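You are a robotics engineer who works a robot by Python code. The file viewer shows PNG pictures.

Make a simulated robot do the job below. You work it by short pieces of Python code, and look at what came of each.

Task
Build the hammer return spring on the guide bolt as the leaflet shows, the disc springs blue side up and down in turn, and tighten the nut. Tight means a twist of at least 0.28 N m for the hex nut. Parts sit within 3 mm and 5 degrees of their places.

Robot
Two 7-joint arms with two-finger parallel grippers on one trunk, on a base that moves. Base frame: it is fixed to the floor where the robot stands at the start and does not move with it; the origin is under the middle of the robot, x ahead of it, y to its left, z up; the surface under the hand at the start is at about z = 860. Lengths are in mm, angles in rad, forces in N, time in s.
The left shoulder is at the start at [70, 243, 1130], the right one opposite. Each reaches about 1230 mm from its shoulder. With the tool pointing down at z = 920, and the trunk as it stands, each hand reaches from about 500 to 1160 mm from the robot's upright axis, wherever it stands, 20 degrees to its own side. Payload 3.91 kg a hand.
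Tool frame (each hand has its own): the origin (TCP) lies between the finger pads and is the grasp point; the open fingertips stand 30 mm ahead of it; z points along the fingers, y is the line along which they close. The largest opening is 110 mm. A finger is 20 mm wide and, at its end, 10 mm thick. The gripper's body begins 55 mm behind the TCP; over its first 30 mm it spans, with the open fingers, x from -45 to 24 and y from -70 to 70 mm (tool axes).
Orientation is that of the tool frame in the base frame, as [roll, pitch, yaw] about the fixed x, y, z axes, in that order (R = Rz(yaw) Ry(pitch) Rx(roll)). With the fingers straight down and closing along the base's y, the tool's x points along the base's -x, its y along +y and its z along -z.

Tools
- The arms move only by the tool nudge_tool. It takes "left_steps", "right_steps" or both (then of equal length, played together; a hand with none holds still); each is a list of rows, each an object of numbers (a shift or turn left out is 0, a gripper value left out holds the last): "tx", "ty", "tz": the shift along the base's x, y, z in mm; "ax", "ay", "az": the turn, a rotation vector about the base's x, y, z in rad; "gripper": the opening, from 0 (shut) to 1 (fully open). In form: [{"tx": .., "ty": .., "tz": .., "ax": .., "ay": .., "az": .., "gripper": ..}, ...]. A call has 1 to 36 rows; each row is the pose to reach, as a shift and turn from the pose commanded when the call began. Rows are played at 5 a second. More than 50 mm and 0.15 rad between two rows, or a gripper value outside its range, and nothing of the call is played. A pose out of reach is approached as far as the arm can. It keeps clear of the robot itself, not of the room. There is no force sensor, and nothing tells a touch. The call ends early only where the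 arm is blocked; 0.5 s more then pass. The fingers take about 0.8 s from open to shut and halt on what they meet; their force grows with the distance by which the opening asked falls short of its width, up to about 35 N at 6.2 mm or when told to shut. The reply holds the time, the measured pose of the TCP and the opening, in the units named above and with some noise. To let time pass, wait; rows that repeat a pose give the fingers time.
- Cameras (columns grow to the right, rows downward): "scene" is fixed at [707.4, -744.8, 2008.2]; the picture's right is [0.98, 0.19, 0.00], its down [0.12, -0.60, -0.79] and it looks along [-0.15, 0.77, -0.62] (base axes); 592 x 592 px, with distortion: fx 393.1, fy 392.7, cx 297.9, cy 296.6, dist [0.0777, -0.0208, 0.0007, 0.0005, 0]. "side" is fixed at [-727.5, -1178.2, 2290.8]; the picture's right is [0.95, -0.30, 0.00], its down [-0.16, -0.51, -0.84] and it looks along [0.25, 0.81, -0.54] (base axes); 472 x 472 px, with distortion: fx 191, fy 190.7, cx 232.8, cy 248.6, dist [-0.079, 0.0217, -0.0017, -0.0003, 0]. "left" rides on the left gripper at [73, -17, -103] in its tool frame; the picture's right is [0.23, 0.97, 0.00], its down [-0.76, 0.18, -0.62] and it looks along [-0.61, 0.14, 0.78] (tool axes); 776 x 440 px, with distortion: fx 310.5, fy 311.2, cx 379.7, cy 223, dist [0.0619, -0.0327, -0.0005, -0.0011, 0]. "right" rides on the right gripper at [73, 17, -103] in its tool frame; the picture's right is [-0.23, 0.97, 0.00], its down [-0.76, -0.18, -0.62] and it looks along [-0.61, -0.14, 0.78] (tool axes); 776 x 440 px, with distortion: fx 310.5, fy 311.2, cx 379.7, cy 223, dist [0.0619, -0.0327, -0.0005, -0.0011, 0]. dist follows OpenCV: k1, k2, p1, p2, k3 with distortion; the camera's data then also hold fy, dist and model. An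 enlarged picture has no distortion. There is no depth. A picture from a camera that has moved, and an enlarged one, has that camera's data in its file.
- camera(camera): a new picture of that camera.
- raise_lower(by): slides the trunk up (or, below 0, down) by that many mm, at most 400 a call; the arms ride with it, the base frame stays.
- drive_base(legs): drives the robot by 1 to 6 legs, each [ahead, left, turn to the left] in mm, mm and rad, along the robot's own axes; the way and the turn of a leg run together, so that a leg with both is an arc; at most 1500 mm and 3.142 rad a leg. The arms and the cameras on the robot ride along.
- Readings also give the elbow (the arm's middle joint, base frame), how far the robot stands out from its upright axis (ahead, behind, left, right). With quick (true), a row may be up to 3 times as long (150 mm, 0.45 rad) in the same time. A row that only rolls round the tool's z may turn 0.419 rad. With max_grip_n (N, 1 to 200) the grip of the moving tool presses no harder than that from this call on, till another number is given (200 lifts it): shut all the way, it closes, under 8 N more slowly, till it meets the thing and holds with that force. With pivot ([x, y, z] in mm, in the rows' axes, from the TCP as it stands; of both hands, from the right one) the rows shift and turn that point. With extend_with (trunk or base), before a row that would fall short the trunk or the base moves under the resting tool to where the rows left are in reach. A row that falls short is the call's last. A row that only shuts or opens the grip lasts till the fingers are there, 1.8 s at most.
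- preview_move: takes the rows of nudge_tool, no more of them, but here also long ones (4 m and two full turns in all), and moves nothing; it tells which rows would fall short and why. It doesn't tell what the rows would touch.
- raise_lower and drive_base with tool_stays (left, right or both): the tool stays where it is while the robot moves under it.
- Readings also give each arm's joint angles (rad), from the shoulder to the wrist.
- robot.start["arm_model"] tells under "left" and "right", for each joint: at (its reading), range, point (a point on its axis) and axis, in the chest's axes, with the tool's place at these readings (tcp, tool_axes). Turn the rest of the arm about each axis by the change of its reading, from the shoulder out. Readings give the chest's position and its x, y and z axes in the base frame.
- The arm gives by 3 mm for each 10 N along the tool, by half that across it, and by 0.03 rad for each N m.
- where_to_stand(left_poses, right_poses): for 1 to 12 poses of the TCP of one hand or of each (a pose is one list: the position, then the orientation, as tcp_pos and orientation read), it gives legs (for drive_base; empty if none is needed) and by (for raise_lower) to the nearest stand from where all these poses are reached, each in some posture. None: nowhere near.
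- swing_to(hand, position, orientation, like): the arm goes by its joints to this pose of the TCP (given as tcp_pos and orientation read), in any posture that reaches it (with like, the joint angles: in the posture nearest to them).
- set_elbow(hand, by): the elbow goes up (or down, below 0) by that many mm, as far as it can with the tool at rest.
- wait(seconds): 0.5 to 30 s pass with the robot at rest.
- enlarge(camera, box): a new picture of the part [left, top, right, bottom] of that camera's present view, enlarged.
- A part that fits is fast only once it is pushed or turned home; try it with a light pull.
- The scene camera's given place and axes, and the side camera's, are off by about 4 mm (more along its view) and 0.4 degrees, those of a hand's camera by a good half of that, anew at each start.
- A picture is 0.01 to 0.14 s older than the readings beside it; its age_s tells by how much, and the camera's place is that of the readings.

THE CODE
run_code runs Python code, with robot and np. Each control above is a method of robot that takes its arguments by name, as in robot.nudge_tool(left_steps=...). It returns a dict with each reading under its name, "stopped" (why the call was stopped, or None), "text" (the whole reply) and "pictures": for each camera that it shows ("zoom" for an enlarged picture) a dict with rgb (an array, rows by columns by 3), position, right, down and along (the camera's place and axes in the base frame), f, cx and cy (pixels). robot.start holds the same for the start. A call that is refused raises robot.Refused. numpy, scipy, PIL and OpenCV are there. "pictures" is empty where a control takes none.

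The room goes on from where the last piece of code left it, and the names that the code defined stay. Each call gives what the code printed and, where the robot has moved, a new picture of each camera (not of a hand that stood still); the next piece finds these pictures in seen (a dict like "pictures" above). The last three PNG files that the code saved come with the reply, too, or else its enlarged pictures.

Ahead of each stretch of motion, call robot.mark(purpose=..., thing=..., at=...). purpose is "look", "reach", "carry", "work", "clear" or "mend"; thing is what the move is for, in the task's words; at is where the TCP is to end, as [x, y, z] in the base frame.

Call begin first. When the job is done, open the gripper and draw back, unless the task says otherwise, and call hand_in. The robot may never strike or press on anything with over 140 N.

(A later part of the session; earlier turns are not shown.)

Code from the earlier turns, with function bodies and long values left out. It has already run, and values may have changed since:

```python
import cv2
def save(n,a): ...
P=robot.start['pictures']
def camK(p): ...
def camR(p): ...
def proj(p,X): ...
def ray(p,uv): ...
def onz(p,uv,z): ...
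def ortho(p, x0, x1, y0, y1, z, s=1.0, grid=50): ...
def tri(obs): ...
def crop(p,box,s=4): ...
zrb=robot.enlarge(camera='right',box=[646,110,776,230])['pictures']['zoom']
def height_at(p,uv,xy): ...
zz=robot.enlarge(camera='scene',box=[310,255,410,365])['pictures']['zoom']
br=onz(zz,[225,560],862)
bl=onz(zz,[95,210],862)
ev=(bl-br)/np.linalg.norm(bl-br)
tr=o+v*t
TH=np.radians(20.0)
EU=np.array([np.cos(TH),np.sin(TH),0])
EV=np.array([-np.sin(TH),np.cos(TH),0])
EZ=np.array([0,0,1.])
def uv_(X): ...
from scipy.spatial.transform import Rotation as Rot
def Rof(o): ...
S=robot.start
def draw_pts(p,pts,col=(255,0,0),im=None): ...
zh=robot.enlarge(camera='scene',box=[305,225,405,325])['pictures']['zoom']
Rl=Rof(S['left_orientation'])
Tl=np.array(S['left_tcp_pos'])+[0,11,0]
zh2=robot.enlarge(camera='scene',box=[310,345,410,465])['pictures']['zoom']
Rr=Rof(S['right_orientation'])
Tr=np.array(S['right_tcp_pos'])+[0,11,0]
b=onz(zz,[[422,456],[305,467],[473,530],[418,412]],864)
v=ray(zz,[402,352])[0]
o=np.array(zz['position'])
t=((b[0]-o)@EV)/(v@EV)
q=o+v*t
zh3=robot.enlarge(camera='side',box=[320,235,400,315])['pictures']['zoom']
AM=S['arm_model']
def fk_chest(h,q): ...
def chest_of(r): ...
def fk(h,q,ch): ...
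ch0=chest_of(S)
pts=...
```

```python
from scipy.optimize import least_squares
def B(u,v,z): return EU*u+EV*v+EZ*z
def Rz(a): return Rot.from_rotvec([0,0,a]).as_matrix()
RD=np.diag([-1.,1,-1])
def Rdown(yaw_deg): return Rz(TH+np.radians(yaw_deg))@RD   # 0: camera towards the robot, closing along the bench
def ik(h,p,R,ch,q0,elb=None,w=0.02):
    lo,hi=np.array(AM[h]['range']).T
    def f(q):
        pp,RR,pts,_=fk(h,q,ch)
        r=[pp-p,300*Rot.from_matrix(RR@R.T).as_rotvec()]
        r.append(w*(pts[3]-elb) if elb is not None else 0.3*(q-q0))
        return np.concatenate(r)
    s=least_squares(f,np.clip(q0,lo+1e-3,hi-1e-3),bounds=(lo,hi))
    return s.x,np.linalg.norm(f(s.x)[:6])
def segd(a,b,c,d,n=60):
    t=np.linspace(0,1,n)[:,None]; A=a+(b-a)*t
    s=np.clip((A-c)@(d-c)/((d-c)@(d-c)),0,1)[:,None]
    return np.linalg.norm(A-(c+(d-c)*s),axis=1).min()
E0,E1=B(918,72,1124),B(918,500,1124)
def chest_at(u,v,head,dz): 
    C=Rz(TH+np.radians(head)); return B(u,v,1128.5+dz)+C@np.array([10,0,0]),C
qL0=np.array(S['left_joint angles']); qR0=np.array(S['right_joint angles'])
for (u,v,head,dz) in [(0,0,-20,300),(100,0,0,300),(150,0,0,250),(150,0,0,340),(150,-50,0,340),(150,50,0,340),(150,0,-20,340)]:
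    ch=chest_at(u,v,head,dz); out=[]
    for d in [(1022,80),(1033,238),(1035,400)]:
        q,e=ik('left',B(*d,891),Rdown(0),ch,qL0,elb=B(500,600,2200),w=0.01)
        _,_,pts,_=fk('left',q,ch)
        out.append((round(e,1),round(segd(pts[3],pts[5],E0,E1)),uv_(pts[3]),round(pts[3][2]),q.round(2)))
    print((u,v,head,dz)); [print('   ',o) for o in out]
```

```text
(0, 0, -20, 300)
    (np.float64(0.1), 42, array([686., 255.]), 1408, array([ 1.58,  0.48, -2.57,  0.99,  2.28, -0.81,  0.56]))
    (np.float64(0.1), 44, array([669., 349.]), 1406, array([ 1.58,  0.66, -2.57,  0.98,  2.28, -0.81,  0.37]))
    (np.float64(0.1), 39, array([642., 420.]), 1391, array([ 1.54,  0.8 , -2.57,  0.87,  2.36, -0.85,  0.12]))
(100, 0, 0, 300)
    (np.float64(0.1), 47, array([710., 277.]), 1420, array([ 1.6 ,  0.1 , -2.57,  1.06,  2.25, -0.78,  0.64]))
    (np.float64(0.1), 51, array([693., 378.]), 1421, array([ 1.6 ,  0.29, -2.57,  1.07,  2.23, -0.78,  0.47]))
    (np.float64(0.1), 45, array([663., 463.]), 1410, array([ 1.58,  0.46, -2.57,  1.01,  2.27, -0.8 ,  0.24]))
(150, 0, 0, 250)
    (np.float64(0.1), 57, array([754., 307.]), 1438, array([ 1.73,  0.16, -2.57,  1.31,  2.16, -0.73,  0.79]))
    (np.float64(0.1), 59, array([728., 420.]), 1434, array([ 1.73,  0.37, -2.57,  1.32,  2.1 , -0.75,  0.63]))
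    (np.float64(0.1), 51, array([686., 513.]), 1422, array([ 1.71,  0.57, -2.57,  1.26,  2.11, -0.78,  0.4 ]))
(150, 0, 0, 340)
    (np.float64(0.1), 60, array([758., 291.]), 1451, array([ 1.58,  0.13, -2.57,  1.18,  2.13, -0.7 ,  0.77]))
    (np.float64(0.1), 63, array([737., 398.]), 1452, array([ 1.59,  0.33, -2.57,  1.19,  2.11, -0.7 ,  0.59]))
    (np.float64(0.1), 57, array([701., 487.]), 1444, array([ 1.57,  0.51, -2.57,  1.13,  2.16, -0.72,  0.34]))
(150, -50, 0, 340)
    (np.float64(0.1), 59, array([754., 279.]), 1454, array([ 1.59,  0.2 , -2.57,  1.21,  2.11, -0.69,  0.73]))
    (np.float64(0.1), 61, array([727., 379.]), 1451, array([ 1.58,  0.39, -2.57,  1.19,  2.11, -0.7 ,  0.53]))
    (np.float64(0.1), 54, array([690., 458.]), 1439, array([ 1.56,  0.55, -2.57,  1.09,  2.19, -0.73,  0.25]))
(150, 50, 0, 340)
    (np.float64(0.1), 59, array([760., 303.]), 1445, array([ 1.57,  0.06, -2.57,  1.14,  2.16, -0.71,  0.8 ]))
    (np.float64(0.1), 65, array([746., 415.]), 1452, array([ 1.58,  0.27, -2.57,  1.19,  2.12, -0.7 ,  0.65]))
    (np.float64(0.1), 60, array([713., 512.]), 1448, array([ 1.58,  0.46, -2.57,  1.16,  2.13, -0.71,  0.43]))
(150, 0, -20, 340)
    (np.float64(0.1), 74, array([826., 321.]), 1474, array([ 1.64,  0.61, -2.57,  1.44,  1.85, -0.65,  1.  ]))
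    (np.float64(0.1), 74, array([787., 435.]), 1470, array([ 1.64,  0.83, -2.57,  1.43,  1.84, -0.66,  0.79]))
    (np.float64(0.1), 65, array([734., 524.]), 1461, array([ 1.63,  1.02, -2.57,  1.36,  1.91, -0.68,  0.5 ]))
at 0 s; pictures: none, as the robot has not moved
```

```python
for (u,v,head,dz) in [(150,0,-20,260),(150,0,-20,320),(170,40,-20,320),(170,80,-20,320),(170,40,-30,320)]:
    ch=chest_at(u,v,head,dz); print((u,v,head,dz))
    for d in [(1022,80),(1033,238),(1035,400)]:
        row=[]
        for el in [B(500,600,2200),B(700,1200,1900),B(700,1500,1500),B(700,1500,1200)]:
            q,e=ik('left',B(*d,891),Rdown(0),ch,qL0,elb=el,w=0.01)
            _,_,pts,_=fk('left',q,ch)
            row.append((round(segd(pts[3],pts[5],E0,E1)),round(pts[3][2]),round(float(q[2]),2)))
        print('   ',d,row)
ch=chest_at(170,40,-20,320)
for n,d,yaw in [('brass',(662,0,891),0),('brass',(662,0,891),-45),('bolt',(1000,-108,910),-45),('bolt',(1000,-108,910),-90),('d4',(1030,-316,891),0),('d5',(736,-390,891),-45),('d6',(680,-290,891),-45),('nut',(571,-85,891),0),('washer',(901,-325,891),0)]:
    q,e=ik('right',B(*d),Rdown(yaw),ch,qR0); print(n,yaw,round(e,1),q.round(2),fk('right',q,ch)[2][3].round())
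def Rzx(z,x):
    z=np.array(z,float); z/=np.linalg.norm(z); x=np.array(x,float); x=x-z*(x@z); x/=np.linalg.norm(x); return np.c_[x,np.cross(z,x),z]
for H in [B(800,-100,1200),B(850,-130,1150)]:
    q,e=ik('left',H+EV*28,Rzx(-EV,-EU),ch,np.array([1.64,0.61,-2.3,1.44,1.85,-0.65,1.])); print('L',round(e,1),q.round(2),fk('left',q,ch)[2][3].round())
    q,e=ik('right',H-EV*28,Rzx(EV,EZ),ch,qR0); print('R',round(e,1),q.round(2),fk('right',q,ch)[2][3].round())
```

```text
(150, 0, -20, 260)
    (1022, 80) [(70, 1449, -2.57), (55, 1370, -2.19), (24, 1264, -1.66), (0, 1201, -1.33)]
    (1033, 238) [(66, 1436, -2.57), (56, 1395, -2.34), (25, 1292, -1.68), (4, 1226, -1.25)]
    (1035, 400) [(53, 1420, -2.57), (52, 1415, -2.54), (24, 1317, -1.72), (5, 1250, -1.11)]
(150, 0, -20, 320)
    (1022, 80) [(73, 1468, -2.57), (56, 1378, -2.1), (27, 1280, -1.58), (6, 1224, -1.29)]
    (1033, 238) [(72, 1462, -2.57), (58, 1404, -2.21), (30, 1309, -1.59), (10, 1250, -1.2)]
    (1035, 400) [(62, 1452, -2.57), (55, 1425, -2.36), (29, 1336, -1.59), (11, 1276, -1.07)]
(170, 40, -20, 320)
    (1022, 80) [(78, 1471, -2.57), (62, 1376, -2.1), (30, 1272, -1.58), (7, 1214, -1.29)]
    (1033, 238) [(78, 1466, -2.57), (64, 1404, -2.21), (33, 1303, -1.58), (11, 1242, -1.2)]
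    (1035, 400) [(67, 1457, -2.57), (60, 1429, -2.37), (32, 1334, -1.58), (12, 1270, -1.06)]
(170, 80, -20, 320)
    (1022, 80) [(79, 1471, -2.57), (64, 1373, -2.1), (31, 1267, -1.59), (6, 1207, -1.3)]
    (1033, 238) [(81, 1468, -2.57), (66, 1401, -2.2), (34, 1297, -1.59), (10, 1234, -1.23)]
    (1035, 400) [(70, 1459, -2.57), (62, 1428, -2.36), (33, 1328, -1.59), (12, 1263, -1.1)]
(170, 40, -30, 320)
    (1022, 80) [(82, 1469, -2.57), (66, 1378, -2.05), (33, 1272, -1.39), (8, 1212, -1.04)]
    (1033, 238) [(79, 1460, -2.57), (67, 1409, -2.2), (35, 1307, -1.27), (12, 1245, -0.8)]
    (1035, 400) [(65, 1446, -2.57), (62, 1436, -2.46), (34, 1341, -0.96), (14, 1276, -0.42)]
brass 0 0.0 [ 0.98  0.29 -1.73  1.9  -2.21  1.47 -1.8 ] [ 654. -268. 1154.]
brass -45 0.0 [ 0.86  0.3  -1.61  1.9  -2.28  1.57 -1.09] [ 617. -273. 1108.]
bolt -45 0.0 [ 1.12  0.1  -1.56  1.11 -1.96  1.36 -1.65] [ 706. -163. 1219.]
bolt -90 0.0 [ 1.08  0.09 -1.48  1.11 -2.02  1.4  -0.89] [ 697. -162. 1201.]
d4 0 0.0 [ 1.16  0.24 -1.57  0.95 -1.85  1.27 -2.74] [ 706. -242. 1239.]
d5 -45 0.0 [ 0.98  0.8  -1.52  1.78 -2.05  1.31 -1.67] [ 554. -509. 1229.]
d6 -45 0.0 [ 0.92  0.75 -1.54  1.94 -2.16  1.37 -1.46] [ 553. -490. 1199.]
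nut 0 0.0 [ 0.93  0.51 -1.76  2.12 -2.31  1.48 -1.78] [ 606. -378. 1152.]
washer 0 0.0 [ 1.12  0.49 -1.6   1.4  -1.93  1.28 -2.52] [ 661. -370. 1235.]
L 0.0 [ 0.51  0.99 -0.87  2.16  2.35 -0.28  0.25] [ 396.  773. 1185.]
R 0.0 [ 0.82  0.6  -1.07  1.81 -0.69  0.92 -1.39] [ 568. -428. 1147.]
L 0.0 [ 1.61  0.87 -2.27  1.99  1.24  0.62  1.62] [ 585.  733. 1446.]
R 0.0 [ 0.79  0.54 -1.04  1.62 -0.69  1.05 -1.47] [ 574. -399. 1129.]
at 0 s; pictures: none, as the robot has not moved
```

```python
for i in range(4):
    r=robot.camera(camera='right'); p=r['pictures']['right']; print(r['text'][:200].replace('\n',' | '),p['position'],p['along'],p['right'])
print(r.keys())
print(zrb['position'],zrb['along'],zrb['f'],zrb['cx'],zrb['cy'])
save('a.png',robot.enlarge(camera='right',box=[130,100,330,330])['pictures']['zoom']['rgb'])
save('b.png',robot.enlarge(camera='right',box=[460,90,660,260])['pictures']['zoom']['rgb'])
save('c.png',robot.enlarge(camera='right',box=[340,70,470,160])['pictures']['zoom']['rgb'])
```

```text
taken [ 687.8 -114.4 1223.6] [ 0.6065 -0.1414 -0.7825] [ 0.2258  0.9742 -0.001 ]
taken [ 687.8 -114.4 1223.6] [ 0.6065 -0.1414 -0.7825] [ 0.2258  0.9742 -0.001 ]
taken [ 687.8 -114.4 1223.6] [ 0.6065 -0.1414 -0.7825] [ 0.2258  0.9742 -0.001 ]
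taken [ 687.8 -114.4 1223.6] [ 0.6065 -0.1414 -0.7825] [ 0.2258  0.9742 -0.001 ]
dict_keys(['stopped', 'text', 'taken', 'pictures'])
[ 687.8 -114.4 1223.6] [ 0.6065 -0.1414 -0.7825] 1154.9 -773.9 415.8
at 0 s; pictures: a.png, b.png, c.png
```

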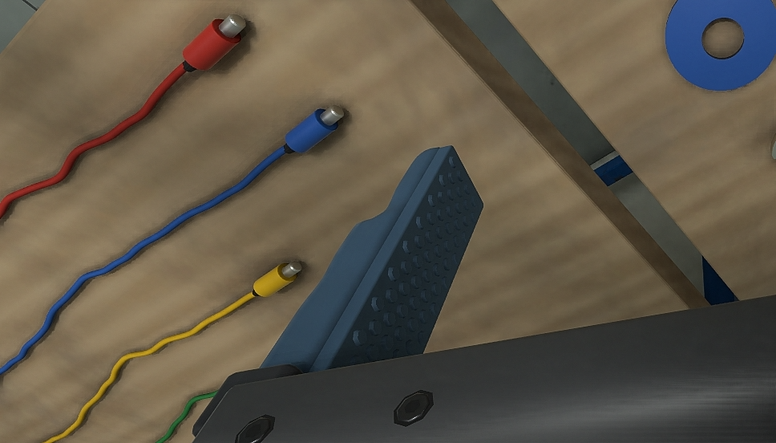

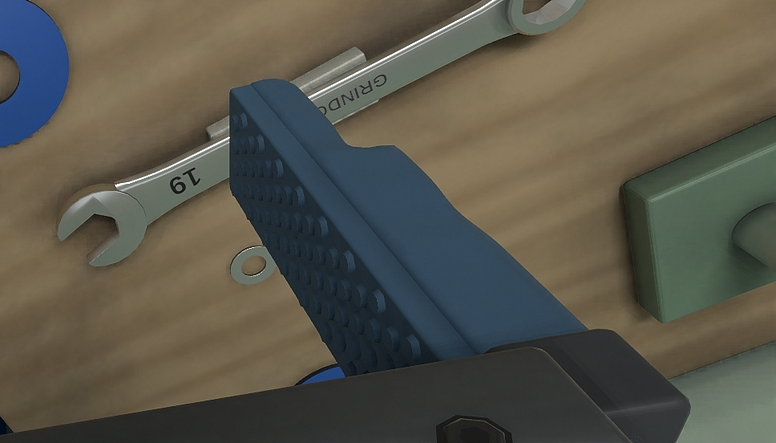

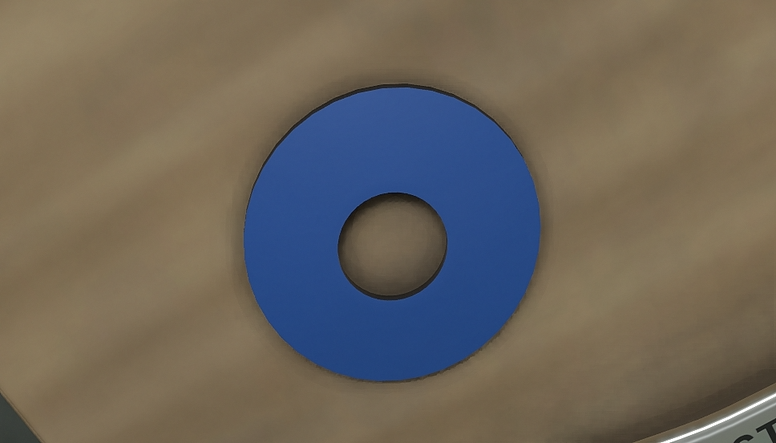

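```python
LOG=[]
def zoom(cam,box): return robot.enlarge(camera=cam,box=[int(round(b)) for b in box])['pictures']['zoom']
fa=zoom('right',[130,100,330,330]); fb=zoom('right',[460,90,660,260])
Rr=Rof(S['right_orientation']); Tr=np.array(S['right_tcp_pos'])
for p,uv in [(fa,[452,146]),(fa,[483,205]),(fb,[231,91]),(fb,[231,190])]:
    v=Rr.T@ray(p,uv)[0]; o=np.array([73,17,-103.]); print((o+v*(30-o[2])/v[2]).round(1))
V0={'d5':zoom('right',[340,70,470,160]),'bolt':zrb,'washer':fb,'cap':zoom('right',[646,0,776,80]),'full':P['right']}
V0L={'cap':zoom('left',[110,70,240,160]),'washer':zoom('left',[0,160,130,230]),'full':P['left']}
def show(r):
    print('t',r['time'],'stopped',r['stopped'])
    for h in('left','right'):
        print(h,r[h+'_tcp_pos'],uv_(r[h+'_tcp_pos']),r[h+'_orientation'],'gap',r[h+'_finger_gap'],'q',r[h+'_joint angles'],'elbow',r[h+'_elbow'])
    print('chest',r['chest position'],'base',r['robot x, y, heading'])
robot.mark(purpose='reach',thing='brass seat washer',at=[760,-134,1120])
r=robot.raise_lower(by=320,tool_stays='right'); LOG.append(r); show(r); print(r['text'])
```

```text
[ 10.4 -54.3  30. ]
[ -8.3 -54.3  30. ]
[10.9 55.3 30. ]
[-7.9 55.4 30. ]
t 5.3 stopped None
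left [698.5, 404.8, 1434.6] [795. 141.] [-3.141, -0.004, -3.14] gap 110.0 q [1.372, 1.082, -0.955, 1.915, 1.627, -2.012, 0.815] elbow [350.2, 704.2, 1413.3]
right [760.4, -134.2, 1119.9] [ 669. -386.] [-3.141, -0.001, 3.141] gap 110.0 q [1.271, 0.702, -1.435, 1.815, -1.813, 1.566, -2.044] elbow [489.6, -565.4, 1328.1]
chest [12.8, 2.0, 1449.5] base [2.2, -0.1, -0.002]
time: 5.3
left_tcp_pos: [698.5, 404.8, 1434.6]
left_orientation: [-3.141, -0.004, -3.14]
left_finger_gap: 110.0
left_joint angles: [1.372, 1.082, -0.955, 1.915, 1.627, -2.012, 0.815]
left_elbow: [350.2, 704.2, 1413.3]
right_tcp_pos: [760.4, -134.2, 1119.9]
right_orientation: [-3.141, -0.001, 3.141]
right_finger_gap: 110.0
right_joint angles: [1.271, 0.702, -1.435, 1.815, -1.813, 1.566, -2.044]
right_elbow: [489.6, -565.4, 1328.1]
trunk travel left (down, up): [-895.0, 45.0]
robot x, y, heading: [2.2, -0.1, -0.002]
stands out: [816.0, 270.0, 804.0, 646.0]
chest position: [12.8, 2.0, 1449.5]
chest axes: [[1.0, 0.0, -0.0095], [0.0, 1.0, -0.0016], [0.0095, 0.0016, 1.0]]
at 5 s; pictures: scene, left, side, 032_zoom.png, 033_zoom.png, 034_zoom.png
```

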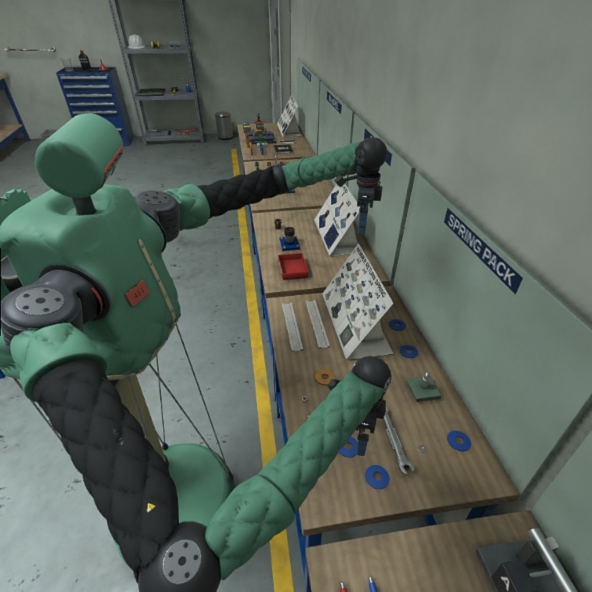

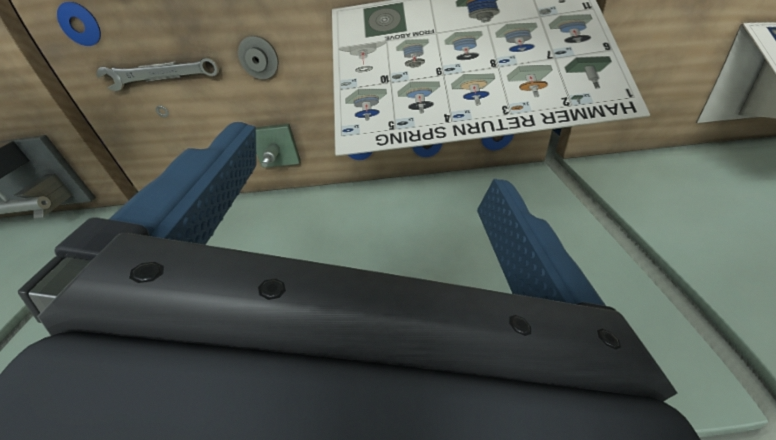

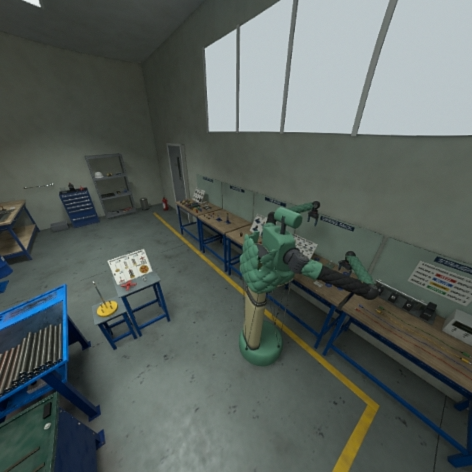

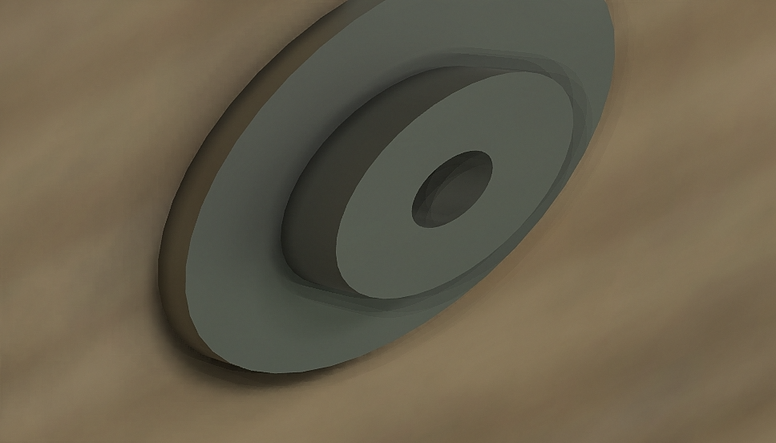

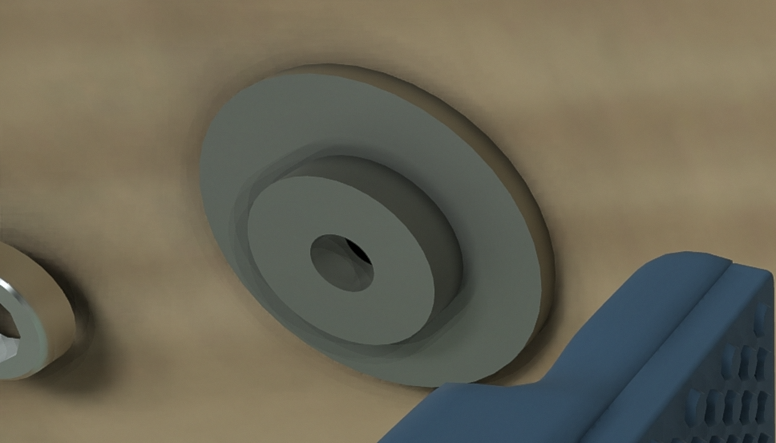

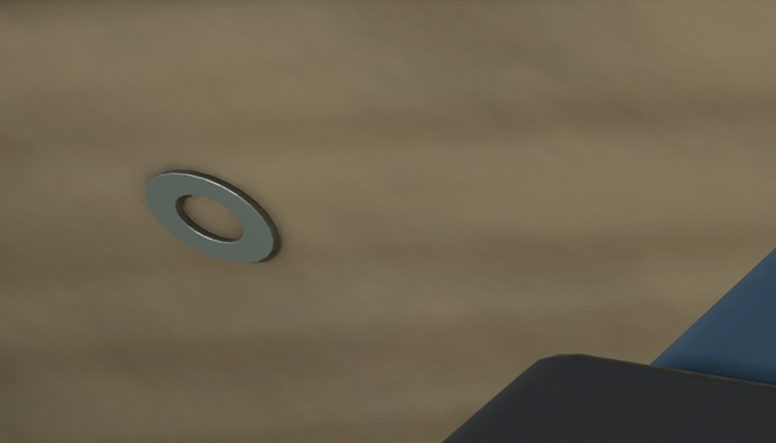

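```python
a=zoom('left',[325,0,660,170]); save('a.png',a['rgb'][::-1,::-1]); V1L={'leaf':a,'full':seen['left'],'r':r}
V1L['bolt']=zoom('left',[215,110,345,184]); V1L['washer']=zoom('left',[100,75,230,149]); V1L['cap']=zoom('left',[195,25,325,99]); V1L['d5']=zoom('left',[15,0,145,74])
V1L['discs']=zoom('left',[330,90,540,200])
save('b.png',V1L['discs']['rgb'])
b=zoom('left',[440,50,640,150]); save('c.png',b['rgb'][::-1,::-1])
for k,rr,pp in [('L0',S,P['left']),('R0',S,P['right']),('L1',r,seen['left'])]:
    h='left' if k[0]=='L' else 'right'
    R=Rof(rr[h+'_orientation']); print(k,(R.T@(pp['position']-np.array(rr[h+'_tcp_pos']))).round(2),(camR(pp)@R).round(4).tolist())
```

```text
L0 [  72.83  -16.84 -101.04] [[0.2283, 0.9736, 0.0006], [-0.7607, 0.1788, -0.6239], [-0.6075, 0.142, 0.7814]]
R0 [  72.82   19.7  -103.84] [[-0.2252, 0.9743, 0.0002], [-0.7618, -0.176, -0.6234], [-0.6074, -0.1406, 0.782]]
L1 [  71.33  -15.55 -100.51] [[0.2266, 0.974, -0.0007], [-0.7605, 0.1765, -0.6249], [-0.6086, 0.1421, 0.7807]]
at 5 s; pictures: a.png, b.png, c.png
```

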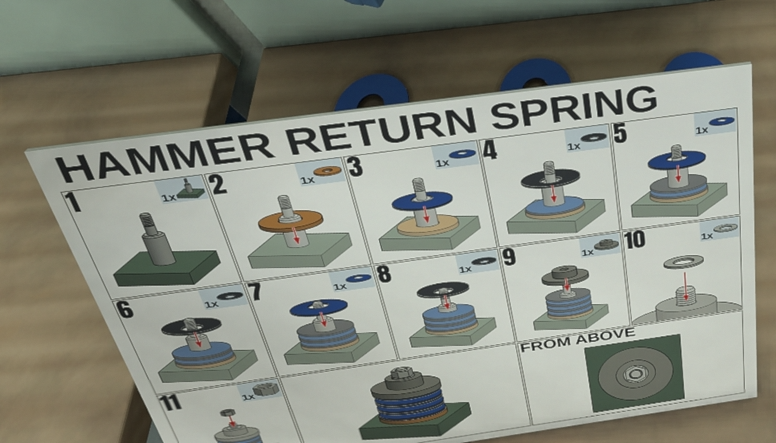

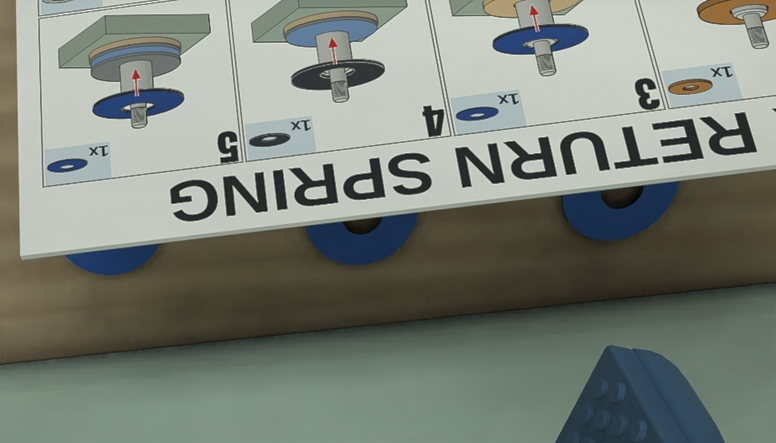

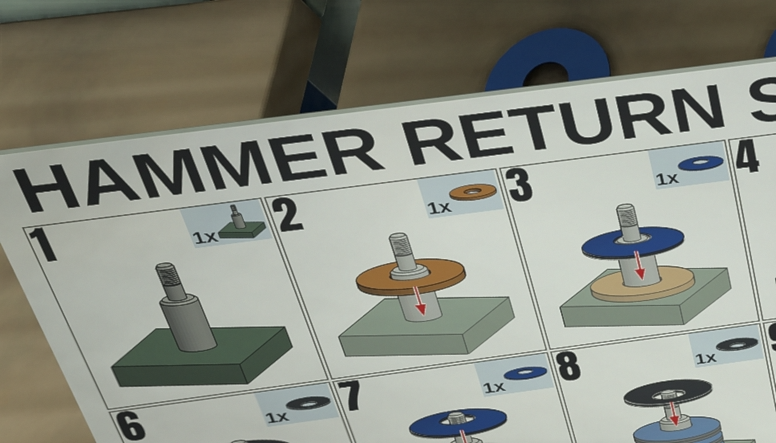

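```python
robot.mark(purpose='reach',thing='brass seat washer',at=[897,-42,1120])
r=robot.drive_base(legs=[[135,92,0]]); LOG.append(r); show(r)
```

```text
t 8.0 stopped None
left [839.1, 495.1, 1433.7] [958. 178.] [-3.139, -0.004, -3.14] gap 110.0 q [1.372, 1.08, -0.955, 1.913, 1.627, -2.012, 0.815] elbow [489.3, 796.7, 1419.2]
right [899.2, -45.3, 1119.2] [ 829. -350.] [-3.139, -0.003, 3.141] gap 110.0 q [1.272, 0.702, -1.433, 1.815, -1.812, 1.567, -2.044] elbow [625.2, -475.5, 1323.8]
chest [152.2, 92.3, 1449.4] base [139.7, 89.5, 0.002]
at 8 s; pictures: scene, right, left, side
```

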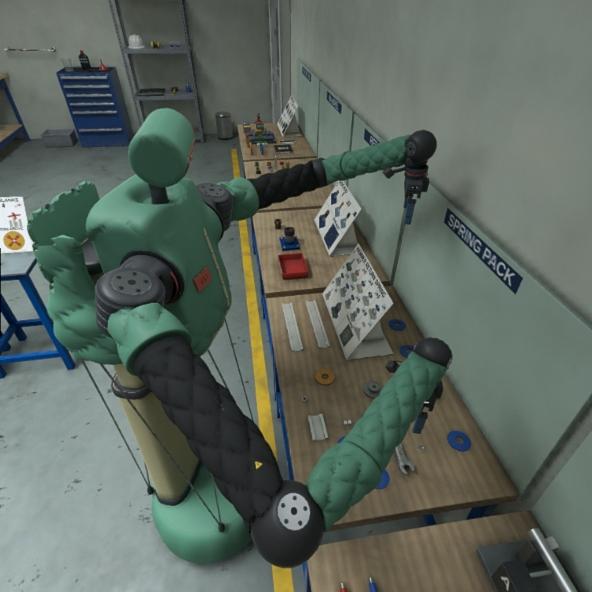

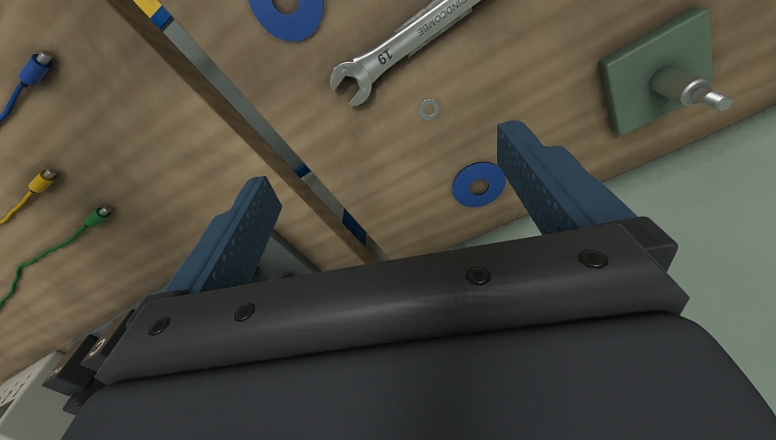

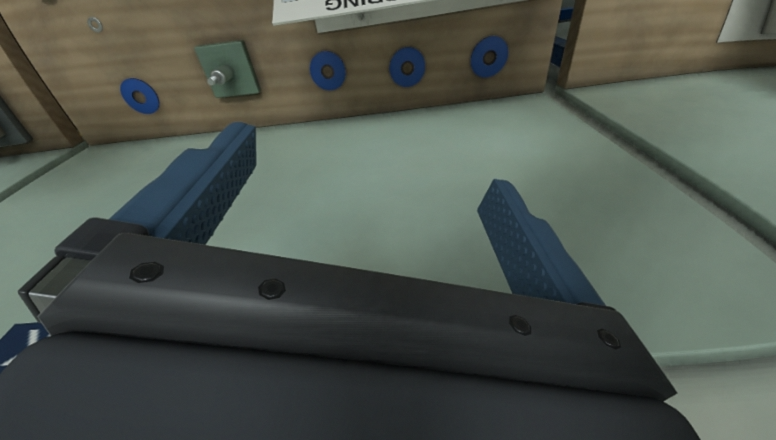

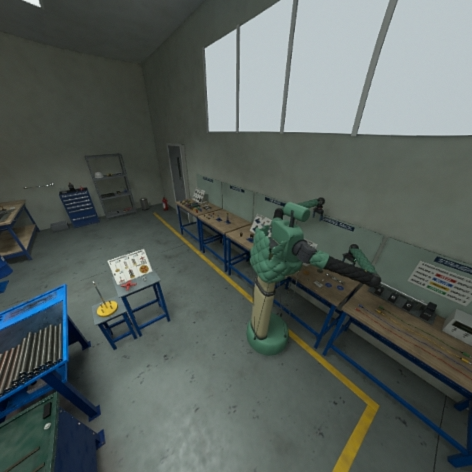

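```python
from scipy.ndimage import map_coordinates, gaussian_filter
def orth(M): U,_,Vt=np.linalg.svd(M); return U@Vt
M0={'left':(orth(np.array([[0.2275,0.9738,0],[-0.7606,0.1777,-0.6244],[-0.608,0.142,0.781]])),np.array([73,-17,-103.])),
    'right':(orth(np.array([[-0.2275,0.9738,0],[-0.7606,-0.1777,-0.6244],[-0.608,-0.142,0.781]])),np.array([73,17,-103.]))}
MC={'left':np.zeros(6),'right':np.zeros(6)}
def mount(h,mc=None):
    mc=MC[h] if mc is None else mc
    return M0[h][0]@Rot.from_rotvec(mc[3:]).as_matrix().T, M0[h][1]+mc[:3]
def pose(r,h): return Rof(r[h+'_orientation']),np.array(r[h+'_tcp_pos'],float)
def cal(p,h,RT,mc=None):
    Rm,pm=mount(h,mc); R,T=RT; q=dict(p); A=Rm@R.T
    q['right'],q['down'],q['along']=A; q['position']=T+R@pm; return q
IDT=(np.eye(3),np.zeros(3))
FULL={'left':{k:v for k,v in P['left'].items() if k!='rgb'},'right':{k:v for k,v in P['right'].items() if k!='rgb'}}
def snap(h,RT,X,half=45,minw=130):
    c=cal(FULL[h],h,RT); u=proj(c,np.array(X,float)); d=(np.array(X)-c['position'])@c['along']
    hp=half*310.5/d*np.linalg.norm(np.array(X)-c['position'])/d
    H=max(2*hp,minw*440/776); W=H*776/440; W=min(W,776); H=min(H,440)
    l=np.clip(u[0]-W/2,0,776-W); t=np.clip(u[1]-H/2,0,440-H)
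    return zoom(h,[l,t,l+W,t+H])
def circ(c,r,n=EZ,a=None):
    n=np.array(n,float); e1=np.cross(n,[0,1,0.]) if abs(n[1])<0.9 else np.cross([0,0,1.],n); e1/=np.linalg.norm(e1); e2=np.cross(n,e1)
    a=np.linspace(0,2*np.pi,120,endpoint=False) if a is None else a
    return np.array(c)+r*(np.cos(a)[:,None]*e1+np.sin(a)[:,None]*e2)
def chan(p,k):
    a=p['rgb'].astype(float)
    if k=='blue': g=a[...,2]-0.75*a[...,0]-0.0*a[...,1]
    elif k=='brass': g=a[...,0]-1.5*a[...,2]
    elif k=='grey': g=a[...,2]+a[...,1]-1.6*a[...,0]
    else: g=a.mean(-1)
    return gaussian_filter(g,0.8)
def edges(c_,c,r,k,pol,sr=2.5,n=EZ,a=None,thr=1.0):
    # pol +1: value is high inside the circle, -1: high outside, 0: either
    g=chan(c_,k); u0=proj(c_,circ(c,r-sr,n,a)); u1=proj(c_,circ(c,r+sr,n,a)); out=[]
    Hh,Ww=g.shape
    for A,Bb in zip(u0,u1):
        if min(A[0],Bb[0],A[1],Bb[1])<2 or max(A[0],Bb[0])>Ww-3 or max(A[1],Bb[1])>Hh-3: continue
        L=np.linalg.norm(Bb-A); m=max(int(L*4),8); t=np.linspace(0,1,m); pts=A+(Bb-A)*t[:,None]
        val=map_coordinates(g,[pts[:,1],pts[:,0]],order=3,prefilter=False); d=-np.gradient(val)*m/L
        d=d*pol if pol else abs(d); i=np.argmax(d)
        if d[i]>thr and 1<i<m-2: out.append(pts[i])
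    return np.array(out).reshape(-1,2)
def onplane(c_,uv,c,n):
    v=ray(c_,uv); o=np.array(c_['position']); return o+v*(((np.array(c)-o)@n)/(v@n))[:,None]
def fitc(c_,uv,c,r,n=EZ,fixr=False,tol=0.4):
    n=np.array(n,float); X=onplane(c_,uv,c,n); e1=np.cross(n,[0,1,0.]) if abs(n[1])<0.9 else np.cross([0,0,1.],n); e1/=np.linalg.norm(e1); e2=np.cross(n,e1)
    xy=np.c_[(X-c)@e1,(X-c)@e2]; rng=np.random.default_rng(0); best=(0,None)
    for _ in range(400):
        s=xy[rng.choice(len(xy),3,replace=False)]
        try: sol=np.linalg.solve(np.c_[2*s,np.ones(3)],(s**2).sum(1))
        except Exception: continue
        rr=np.sqrt(max(sol[2]+sol[0]**2+sol[1]**2,0))
        if abs(rr-r)>max(1.5,0.06*r): continue
        k=(abs(np.linalg.norm(xy-sol[:2],axis=1)-rr)<tol).sum()
        if k>best[0]: best=(k,[sol[0],sol[1],rr])
    x=np.array(best[1] if best[1] is not None else [0,0,r])
    for _ in range(3):
        inl=abs(np.linalg.norm(xy-x[:2],axis=1)-x[2])<tol*1.3
        x=least_squares(lambda x:np.r_[np.linalg.norm(xy[inl]-x[:2],axis=1)-x[2],(100 if fixr else 0)*(x[2]-r)],x).x
    return np.array(c)+x[0]*e1+x[1]*e2,x[2],uv[inl]
def findc(c_,c,r,k,pol,sr=6,n=EZ,a=None,thr=1.0,fixr=False,tol=0.4):
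    c=np.array(c,float)
    for s in (sr,1.5):
        uv=edges(c_,c,r,k,pol,s,n,a,thr); c,r2,uv=fitc(c_,uv,c,r,n,fixr,tol)
        if not fixr: r=r2
    return c,r,uv
def ov(c_,circles=(),pts=(),im=None):
    im=np.ascontiguousarray(c_['rgb']).copy() if im is None else im
    for cc in circles:
        for u in proj(c_,circ(*cc))[::2]:
            if 0<=u[0]<im.shape[1]-1 and 0<=u[1]<im.shape[0]-1: im[int(round(u[1])),int(round(u[0]))]=(255,0,0); im[int(round(u[1])),int(round(u[0]))+1]=(255,0,0)
    for uv in pts:
        for u in uv: im[int(round(u[1])),int(round(u[0]))]=(0,255,0)
    return im
def mosaic(ims,cols=2):
    h=max(i.shape[0] for i in ims); w=max(i.shape[1] for i in ims); rows=(len(ims)+cols-1)//cols
    M=np.zeros((rows*h,cols*w,3),np.uint8)
    for k,i in enumerate(ims): M[(k//cols)*h:(k//cols)*h+i.shape[0],(k%cols)*w:(k%cols)*w+i.shape[1]]=i
    return M
r2=LOG[-1]; RTl=pose(r2,'left'); RTr=pose(r2,'right')
V2L={};V2R={}
G={'d1':[930,423,863],'d2':[886,575,863],'d3':[833,728,863],'d4':[1072,55,863],'d5':[824,-116,863],'d6':[735,-38,863],'washer':[955,0,862.5],'bolt':[976,237,915]}
for k in('d1','d2','d3','d4','bolt','washer'): V2L[k]=snap('left',RTl,G[k],50)
for k in('d4','d5','bolt','washer'): V2R[k]=snap('right',RTr,G[k],55 if k=='bolt' else 45)
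V2L['full']=seen['left']; V2R['full']=seen['right']
V2L['leaf']=zoom('left',[250,0,560,110])
ims=[]
for h,V,RT in(('left',V2L,RTl),('right',V2R,RTr)):
    for k in V:
        if k[0]=='d':
            c_=cal(V[k],h,RT); c,rr,uv=findc(c_,G[k],35.5,'blue',1,sr=10); c2,rr2,uv2=findc(c_,c,12.7,'blue',-1,sr=4)
            print(h,k,c.round(1),round(rr,2),len(uv),c2.round(1),round(rr2,2),len(uv2),uv_(c)); ims.append(ov(c_,[],[uv,uv2]))
save('a.png',mosaic(ims[2:])); save('b.png',mosaic([V2L['bolt']['rgb'],V2R['bolt']['rgb'],V2L['leaf']['rgb'],V2R['washer']['rgb']]))
for k,rr,pp in [('L2',r2,seen['left']),('R2',r2,seen['right'])]:
    h='left' if k[0]=='L' else 'right'
    R=Rof(rr[h+'_orientation']); print(k,(R.T@(pp['position']-np.array(rr[h+'_tcp_pos']))).round(2),(camR(pp)@R).round(4).tolist())
```

```text
left d1 [938.9 412.  863. ] 35.11 120 [939.7 411.7 863. ] 12.91 120 [1023.   66.]
left d2 [896.1 563.4 863. ] 35.01 120 [896.7 563.8 863. ] 12.86 120 [1035.  223.]
left d3 [843.9 711.7 863. ] 34.95 120 [844.3 712.8 863. ] 12.84 120 [1036.  380.]
left d4 [1079.    45.1  863. ] 35.25 120 [1080.4   43.2  863. ] 12.97 120 [1029. -327.]
right d4 [1073.1   49.3  863. ] 34.63 118 [1075.2   50.   863. ] 12.85 120 [1025. -321.]
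right d5 [ 826.4 -118.6  863. ] 34.7 58 [ 826.4 -119.3  863. ] 12.86 54 [ 736. -394.]
L2 [  73.84  -17.85 -102.56] [[0.2255, 0.9742, -0.0006], [-0.7617, 0.1759, -0.6236], [-0.6075, 0.1412, 0.7817]]
R2 [  74.42   19.19 -102.83] [[-0.2261, 0.9741, 0.0016], [-0.7613, -0.1759, -0.624], [-0.6076, -0.1423, 0.7815]]
at 8 s; pictures: a.png, b.png
```

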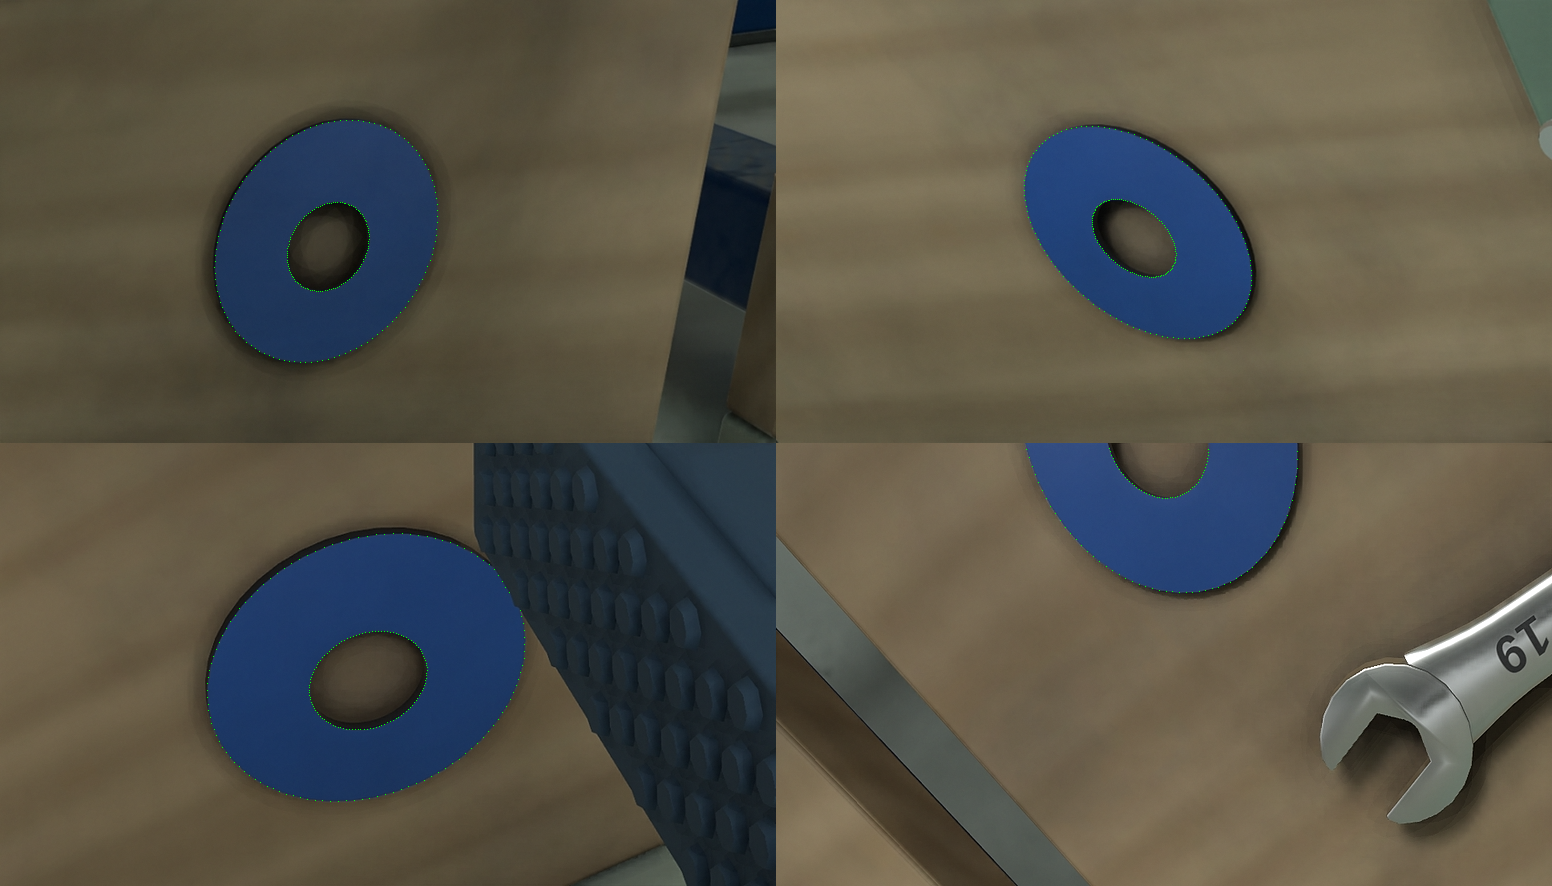

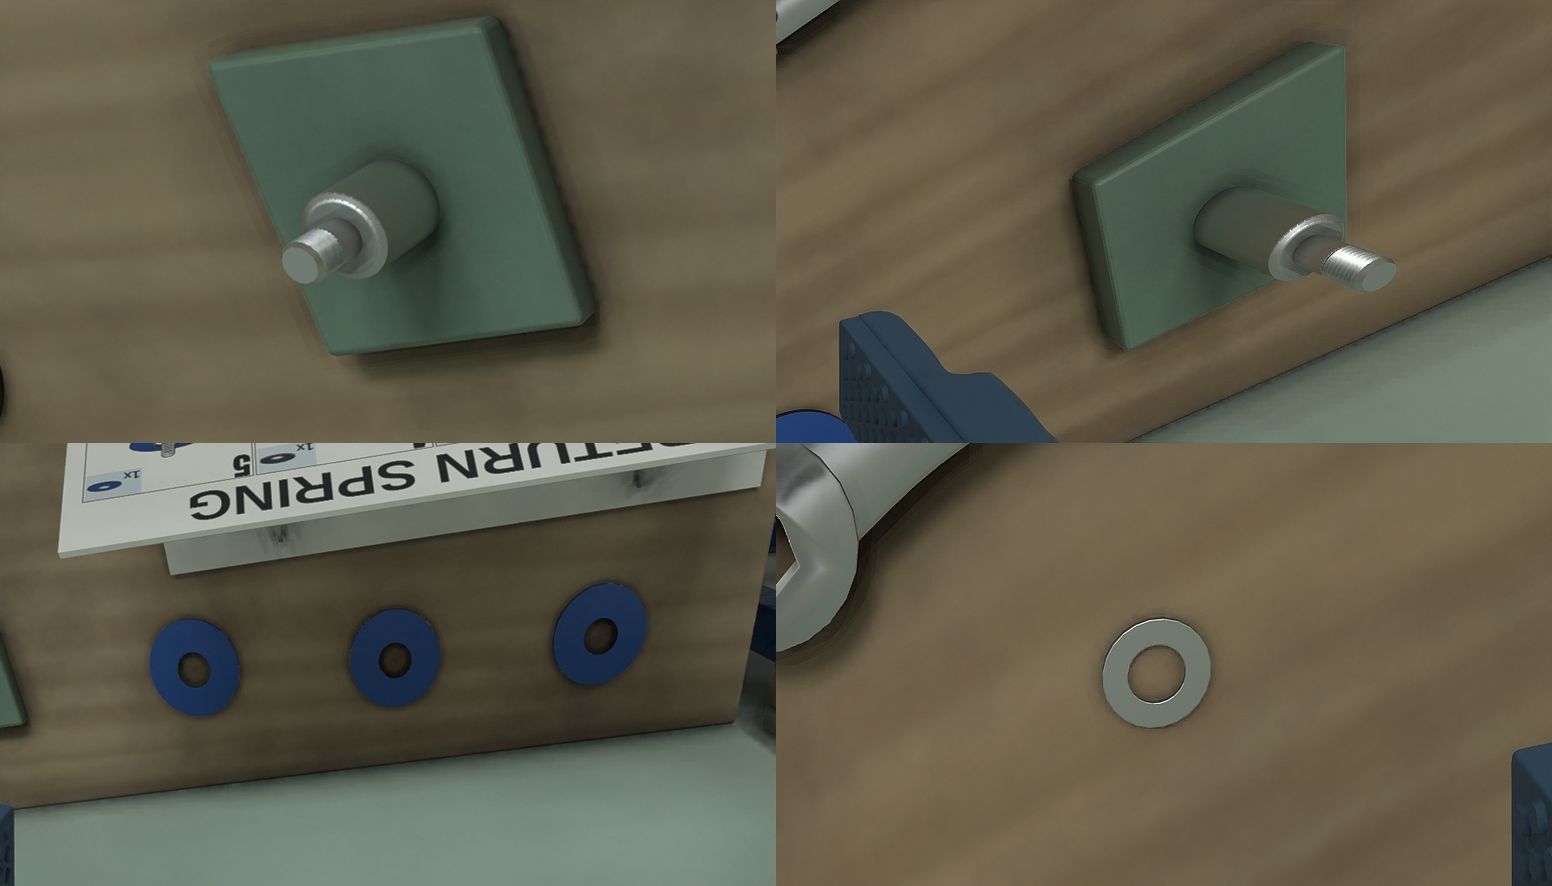

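```python
VIEWS={'R0':('right',pose(S,'right')),'L0':('left',pose(S,'left')),'L1':('left',pose(V1L['r'],'left')),'L2':('left',RTl),'R2':('right',RTr)}
OBS=[]   # (view, feature, intrinsics, pixels)
def intr(p): return {k:p[k] for k in('f','cx','cy','fy','dist') if k in p}
def addobs(v,f,p,uv,n=16):
    OBS[:]=[o for o in OBS if not(o[0]==v and o[1]==f)]
    idx=np.unique(np.linspace(0,len(uv)-1,n).round().astype(int)); OBS.append((v,f,intr(p),uv[idx]))
def vc(v,p): h,RT=VIEWS[v]; return cal(p,h,RT)
ims=[]
def see_disc(v,k,p,sr=10):
    c_=vc(v,p); c,rr,uv=findc(c_,[*G[k][:2],863],35,'blue',1,sr=sr); c2,rr2,uv2=findc(c_,c+[0,0,2.3],12.8,'blue',-1,sr=4)
    addobs(v,k+'_o',p,uv); addobs(v,k+'_i',p,uv2); ims.append(ov(c_,[],[uv,uv2])); print(v,k,c.round(1),round(rr,2),len(uv),c2.round(1),round(rr2,2),len(uv2)); return c
def see_washer(v,p,sr=6):
    c_=vc(v,p); c,rr,uv=findc(c_,G['washer'],12,'grey',1,sr=sr,thr=0.5); c2,rr2,uv2=findc(c_,c,6.5,'grey',-1,sr=2,thr=0.5)
    addobs(v,'washer_o',p,uv); addobs(v,'washer_i',p,uv2); ims.append(ov(c_,[],[uv,uv2])); print(v,'washer',c.round(1),round(rr,2),len(uv),c2.round(1),round(rr2,2),len(uv2)); return c
G['washer']=[958,-4,862.5]; G['d4']=[1075,48,863]; G['d1']=[938,412,863]; G['d2']=[895,564,863]; G['d3']=[843,712,863]; G['d5']=[826,-118,863]
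for v,k,p in [('R0','d5',V0['d5']),('R2','d5',V2R['d5']),('L1','d5',V1L['d5']),('R2','d4',V2R['d4']),('L2','d4',V2L['d4']),('L2','d1',V2L['d1']),('L2','d2',V2L['d2']),('L2','d3',V2L['d3'])]: see_disc(v,k,p)
ims=[]
for v,p in [('R0',V0['washer']),('R2',V2R['washer']),('L0',V0L['washer']),('L1',V1L['washer']),('L2',V2L['washer'])]: see_washer(v,p,9)
save('a.png',mosaic(ims))
fl1=zoom('left',[170,100,300,174]); fl2=zoom('left',[440,160,570,234]); fr1=zoom('right',[200,155,330,229]); fr2=zoom('right',[450,105,580,179])
save('b.png',mosaic([fl1['rgb'],fl2['rgb'],fr1['rgb'],fr2['rgb']]))
save('c.png',mosaic([crop(V0['bolt'],[580,340,660,410],6),crop(V2R['bolt'],[560,240,640,310],6),crop(V1L['bolt'],[270,250,350,320],6),crop(V2L['bolt'],[265,225,345,295],6)]))
```

```text
R0 d5 [ 824.4 -118.4  863. ] 34.63 120 [ 824.7 -118.4  865.3] 12.75 120
R2 d5 [ 826.4 -118.6  863. ] 34.7 58 [ 826.4 -118.7  865.3] 12.78 54
L1 d5 [ 826.9 -124.2  863. ] 35.21 120 [ 827.1 -124.7  865.3] 12.92 120
R2 d4 [1073.1   49.3  863. ] 34.63 118 [1073.6   49.5  865.3] 12.77 120
L2 d4 [1079.    45.1  863. ] 35.26 120 [1079.3   44.7  865.3] 12.92 120
L2 d1 [938.9 412.  863. ] 35.11 120 [939.1 412.  865.3] 12.86 120
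L2 d2 [896.1 563.4 863. ] 35.01 120 [896.2 563.5 865.3] 12.81 120
L2 d3 [843.9 711.7 863. ] 34.95 120 [844.  712.  865.3] 12.8 120
R0 washer [954.7  -2.7 862.5] 11.83 98 [954.7  -2.7 862.5] 6.18 120
R2 washer [957.6  -2.3 862.5] 11.81 120 [957.5  -2.3 862.5] 6.29 120
L0 washer [959.8  -6.8 862.5] 12.15 120 [959.8  -6.8 862.5] 6.35 120
L1 washer [960.1  -6.4 862.5] 12.06 120 [960.   -6.4 862.5] 6.31 120
L2 washer [961.5  -5.8 862.5] 12.05 120 [961.5  -5.8 862.5] 6.32 120
at 8 s; pictures: a.png, b.png, c.png
```

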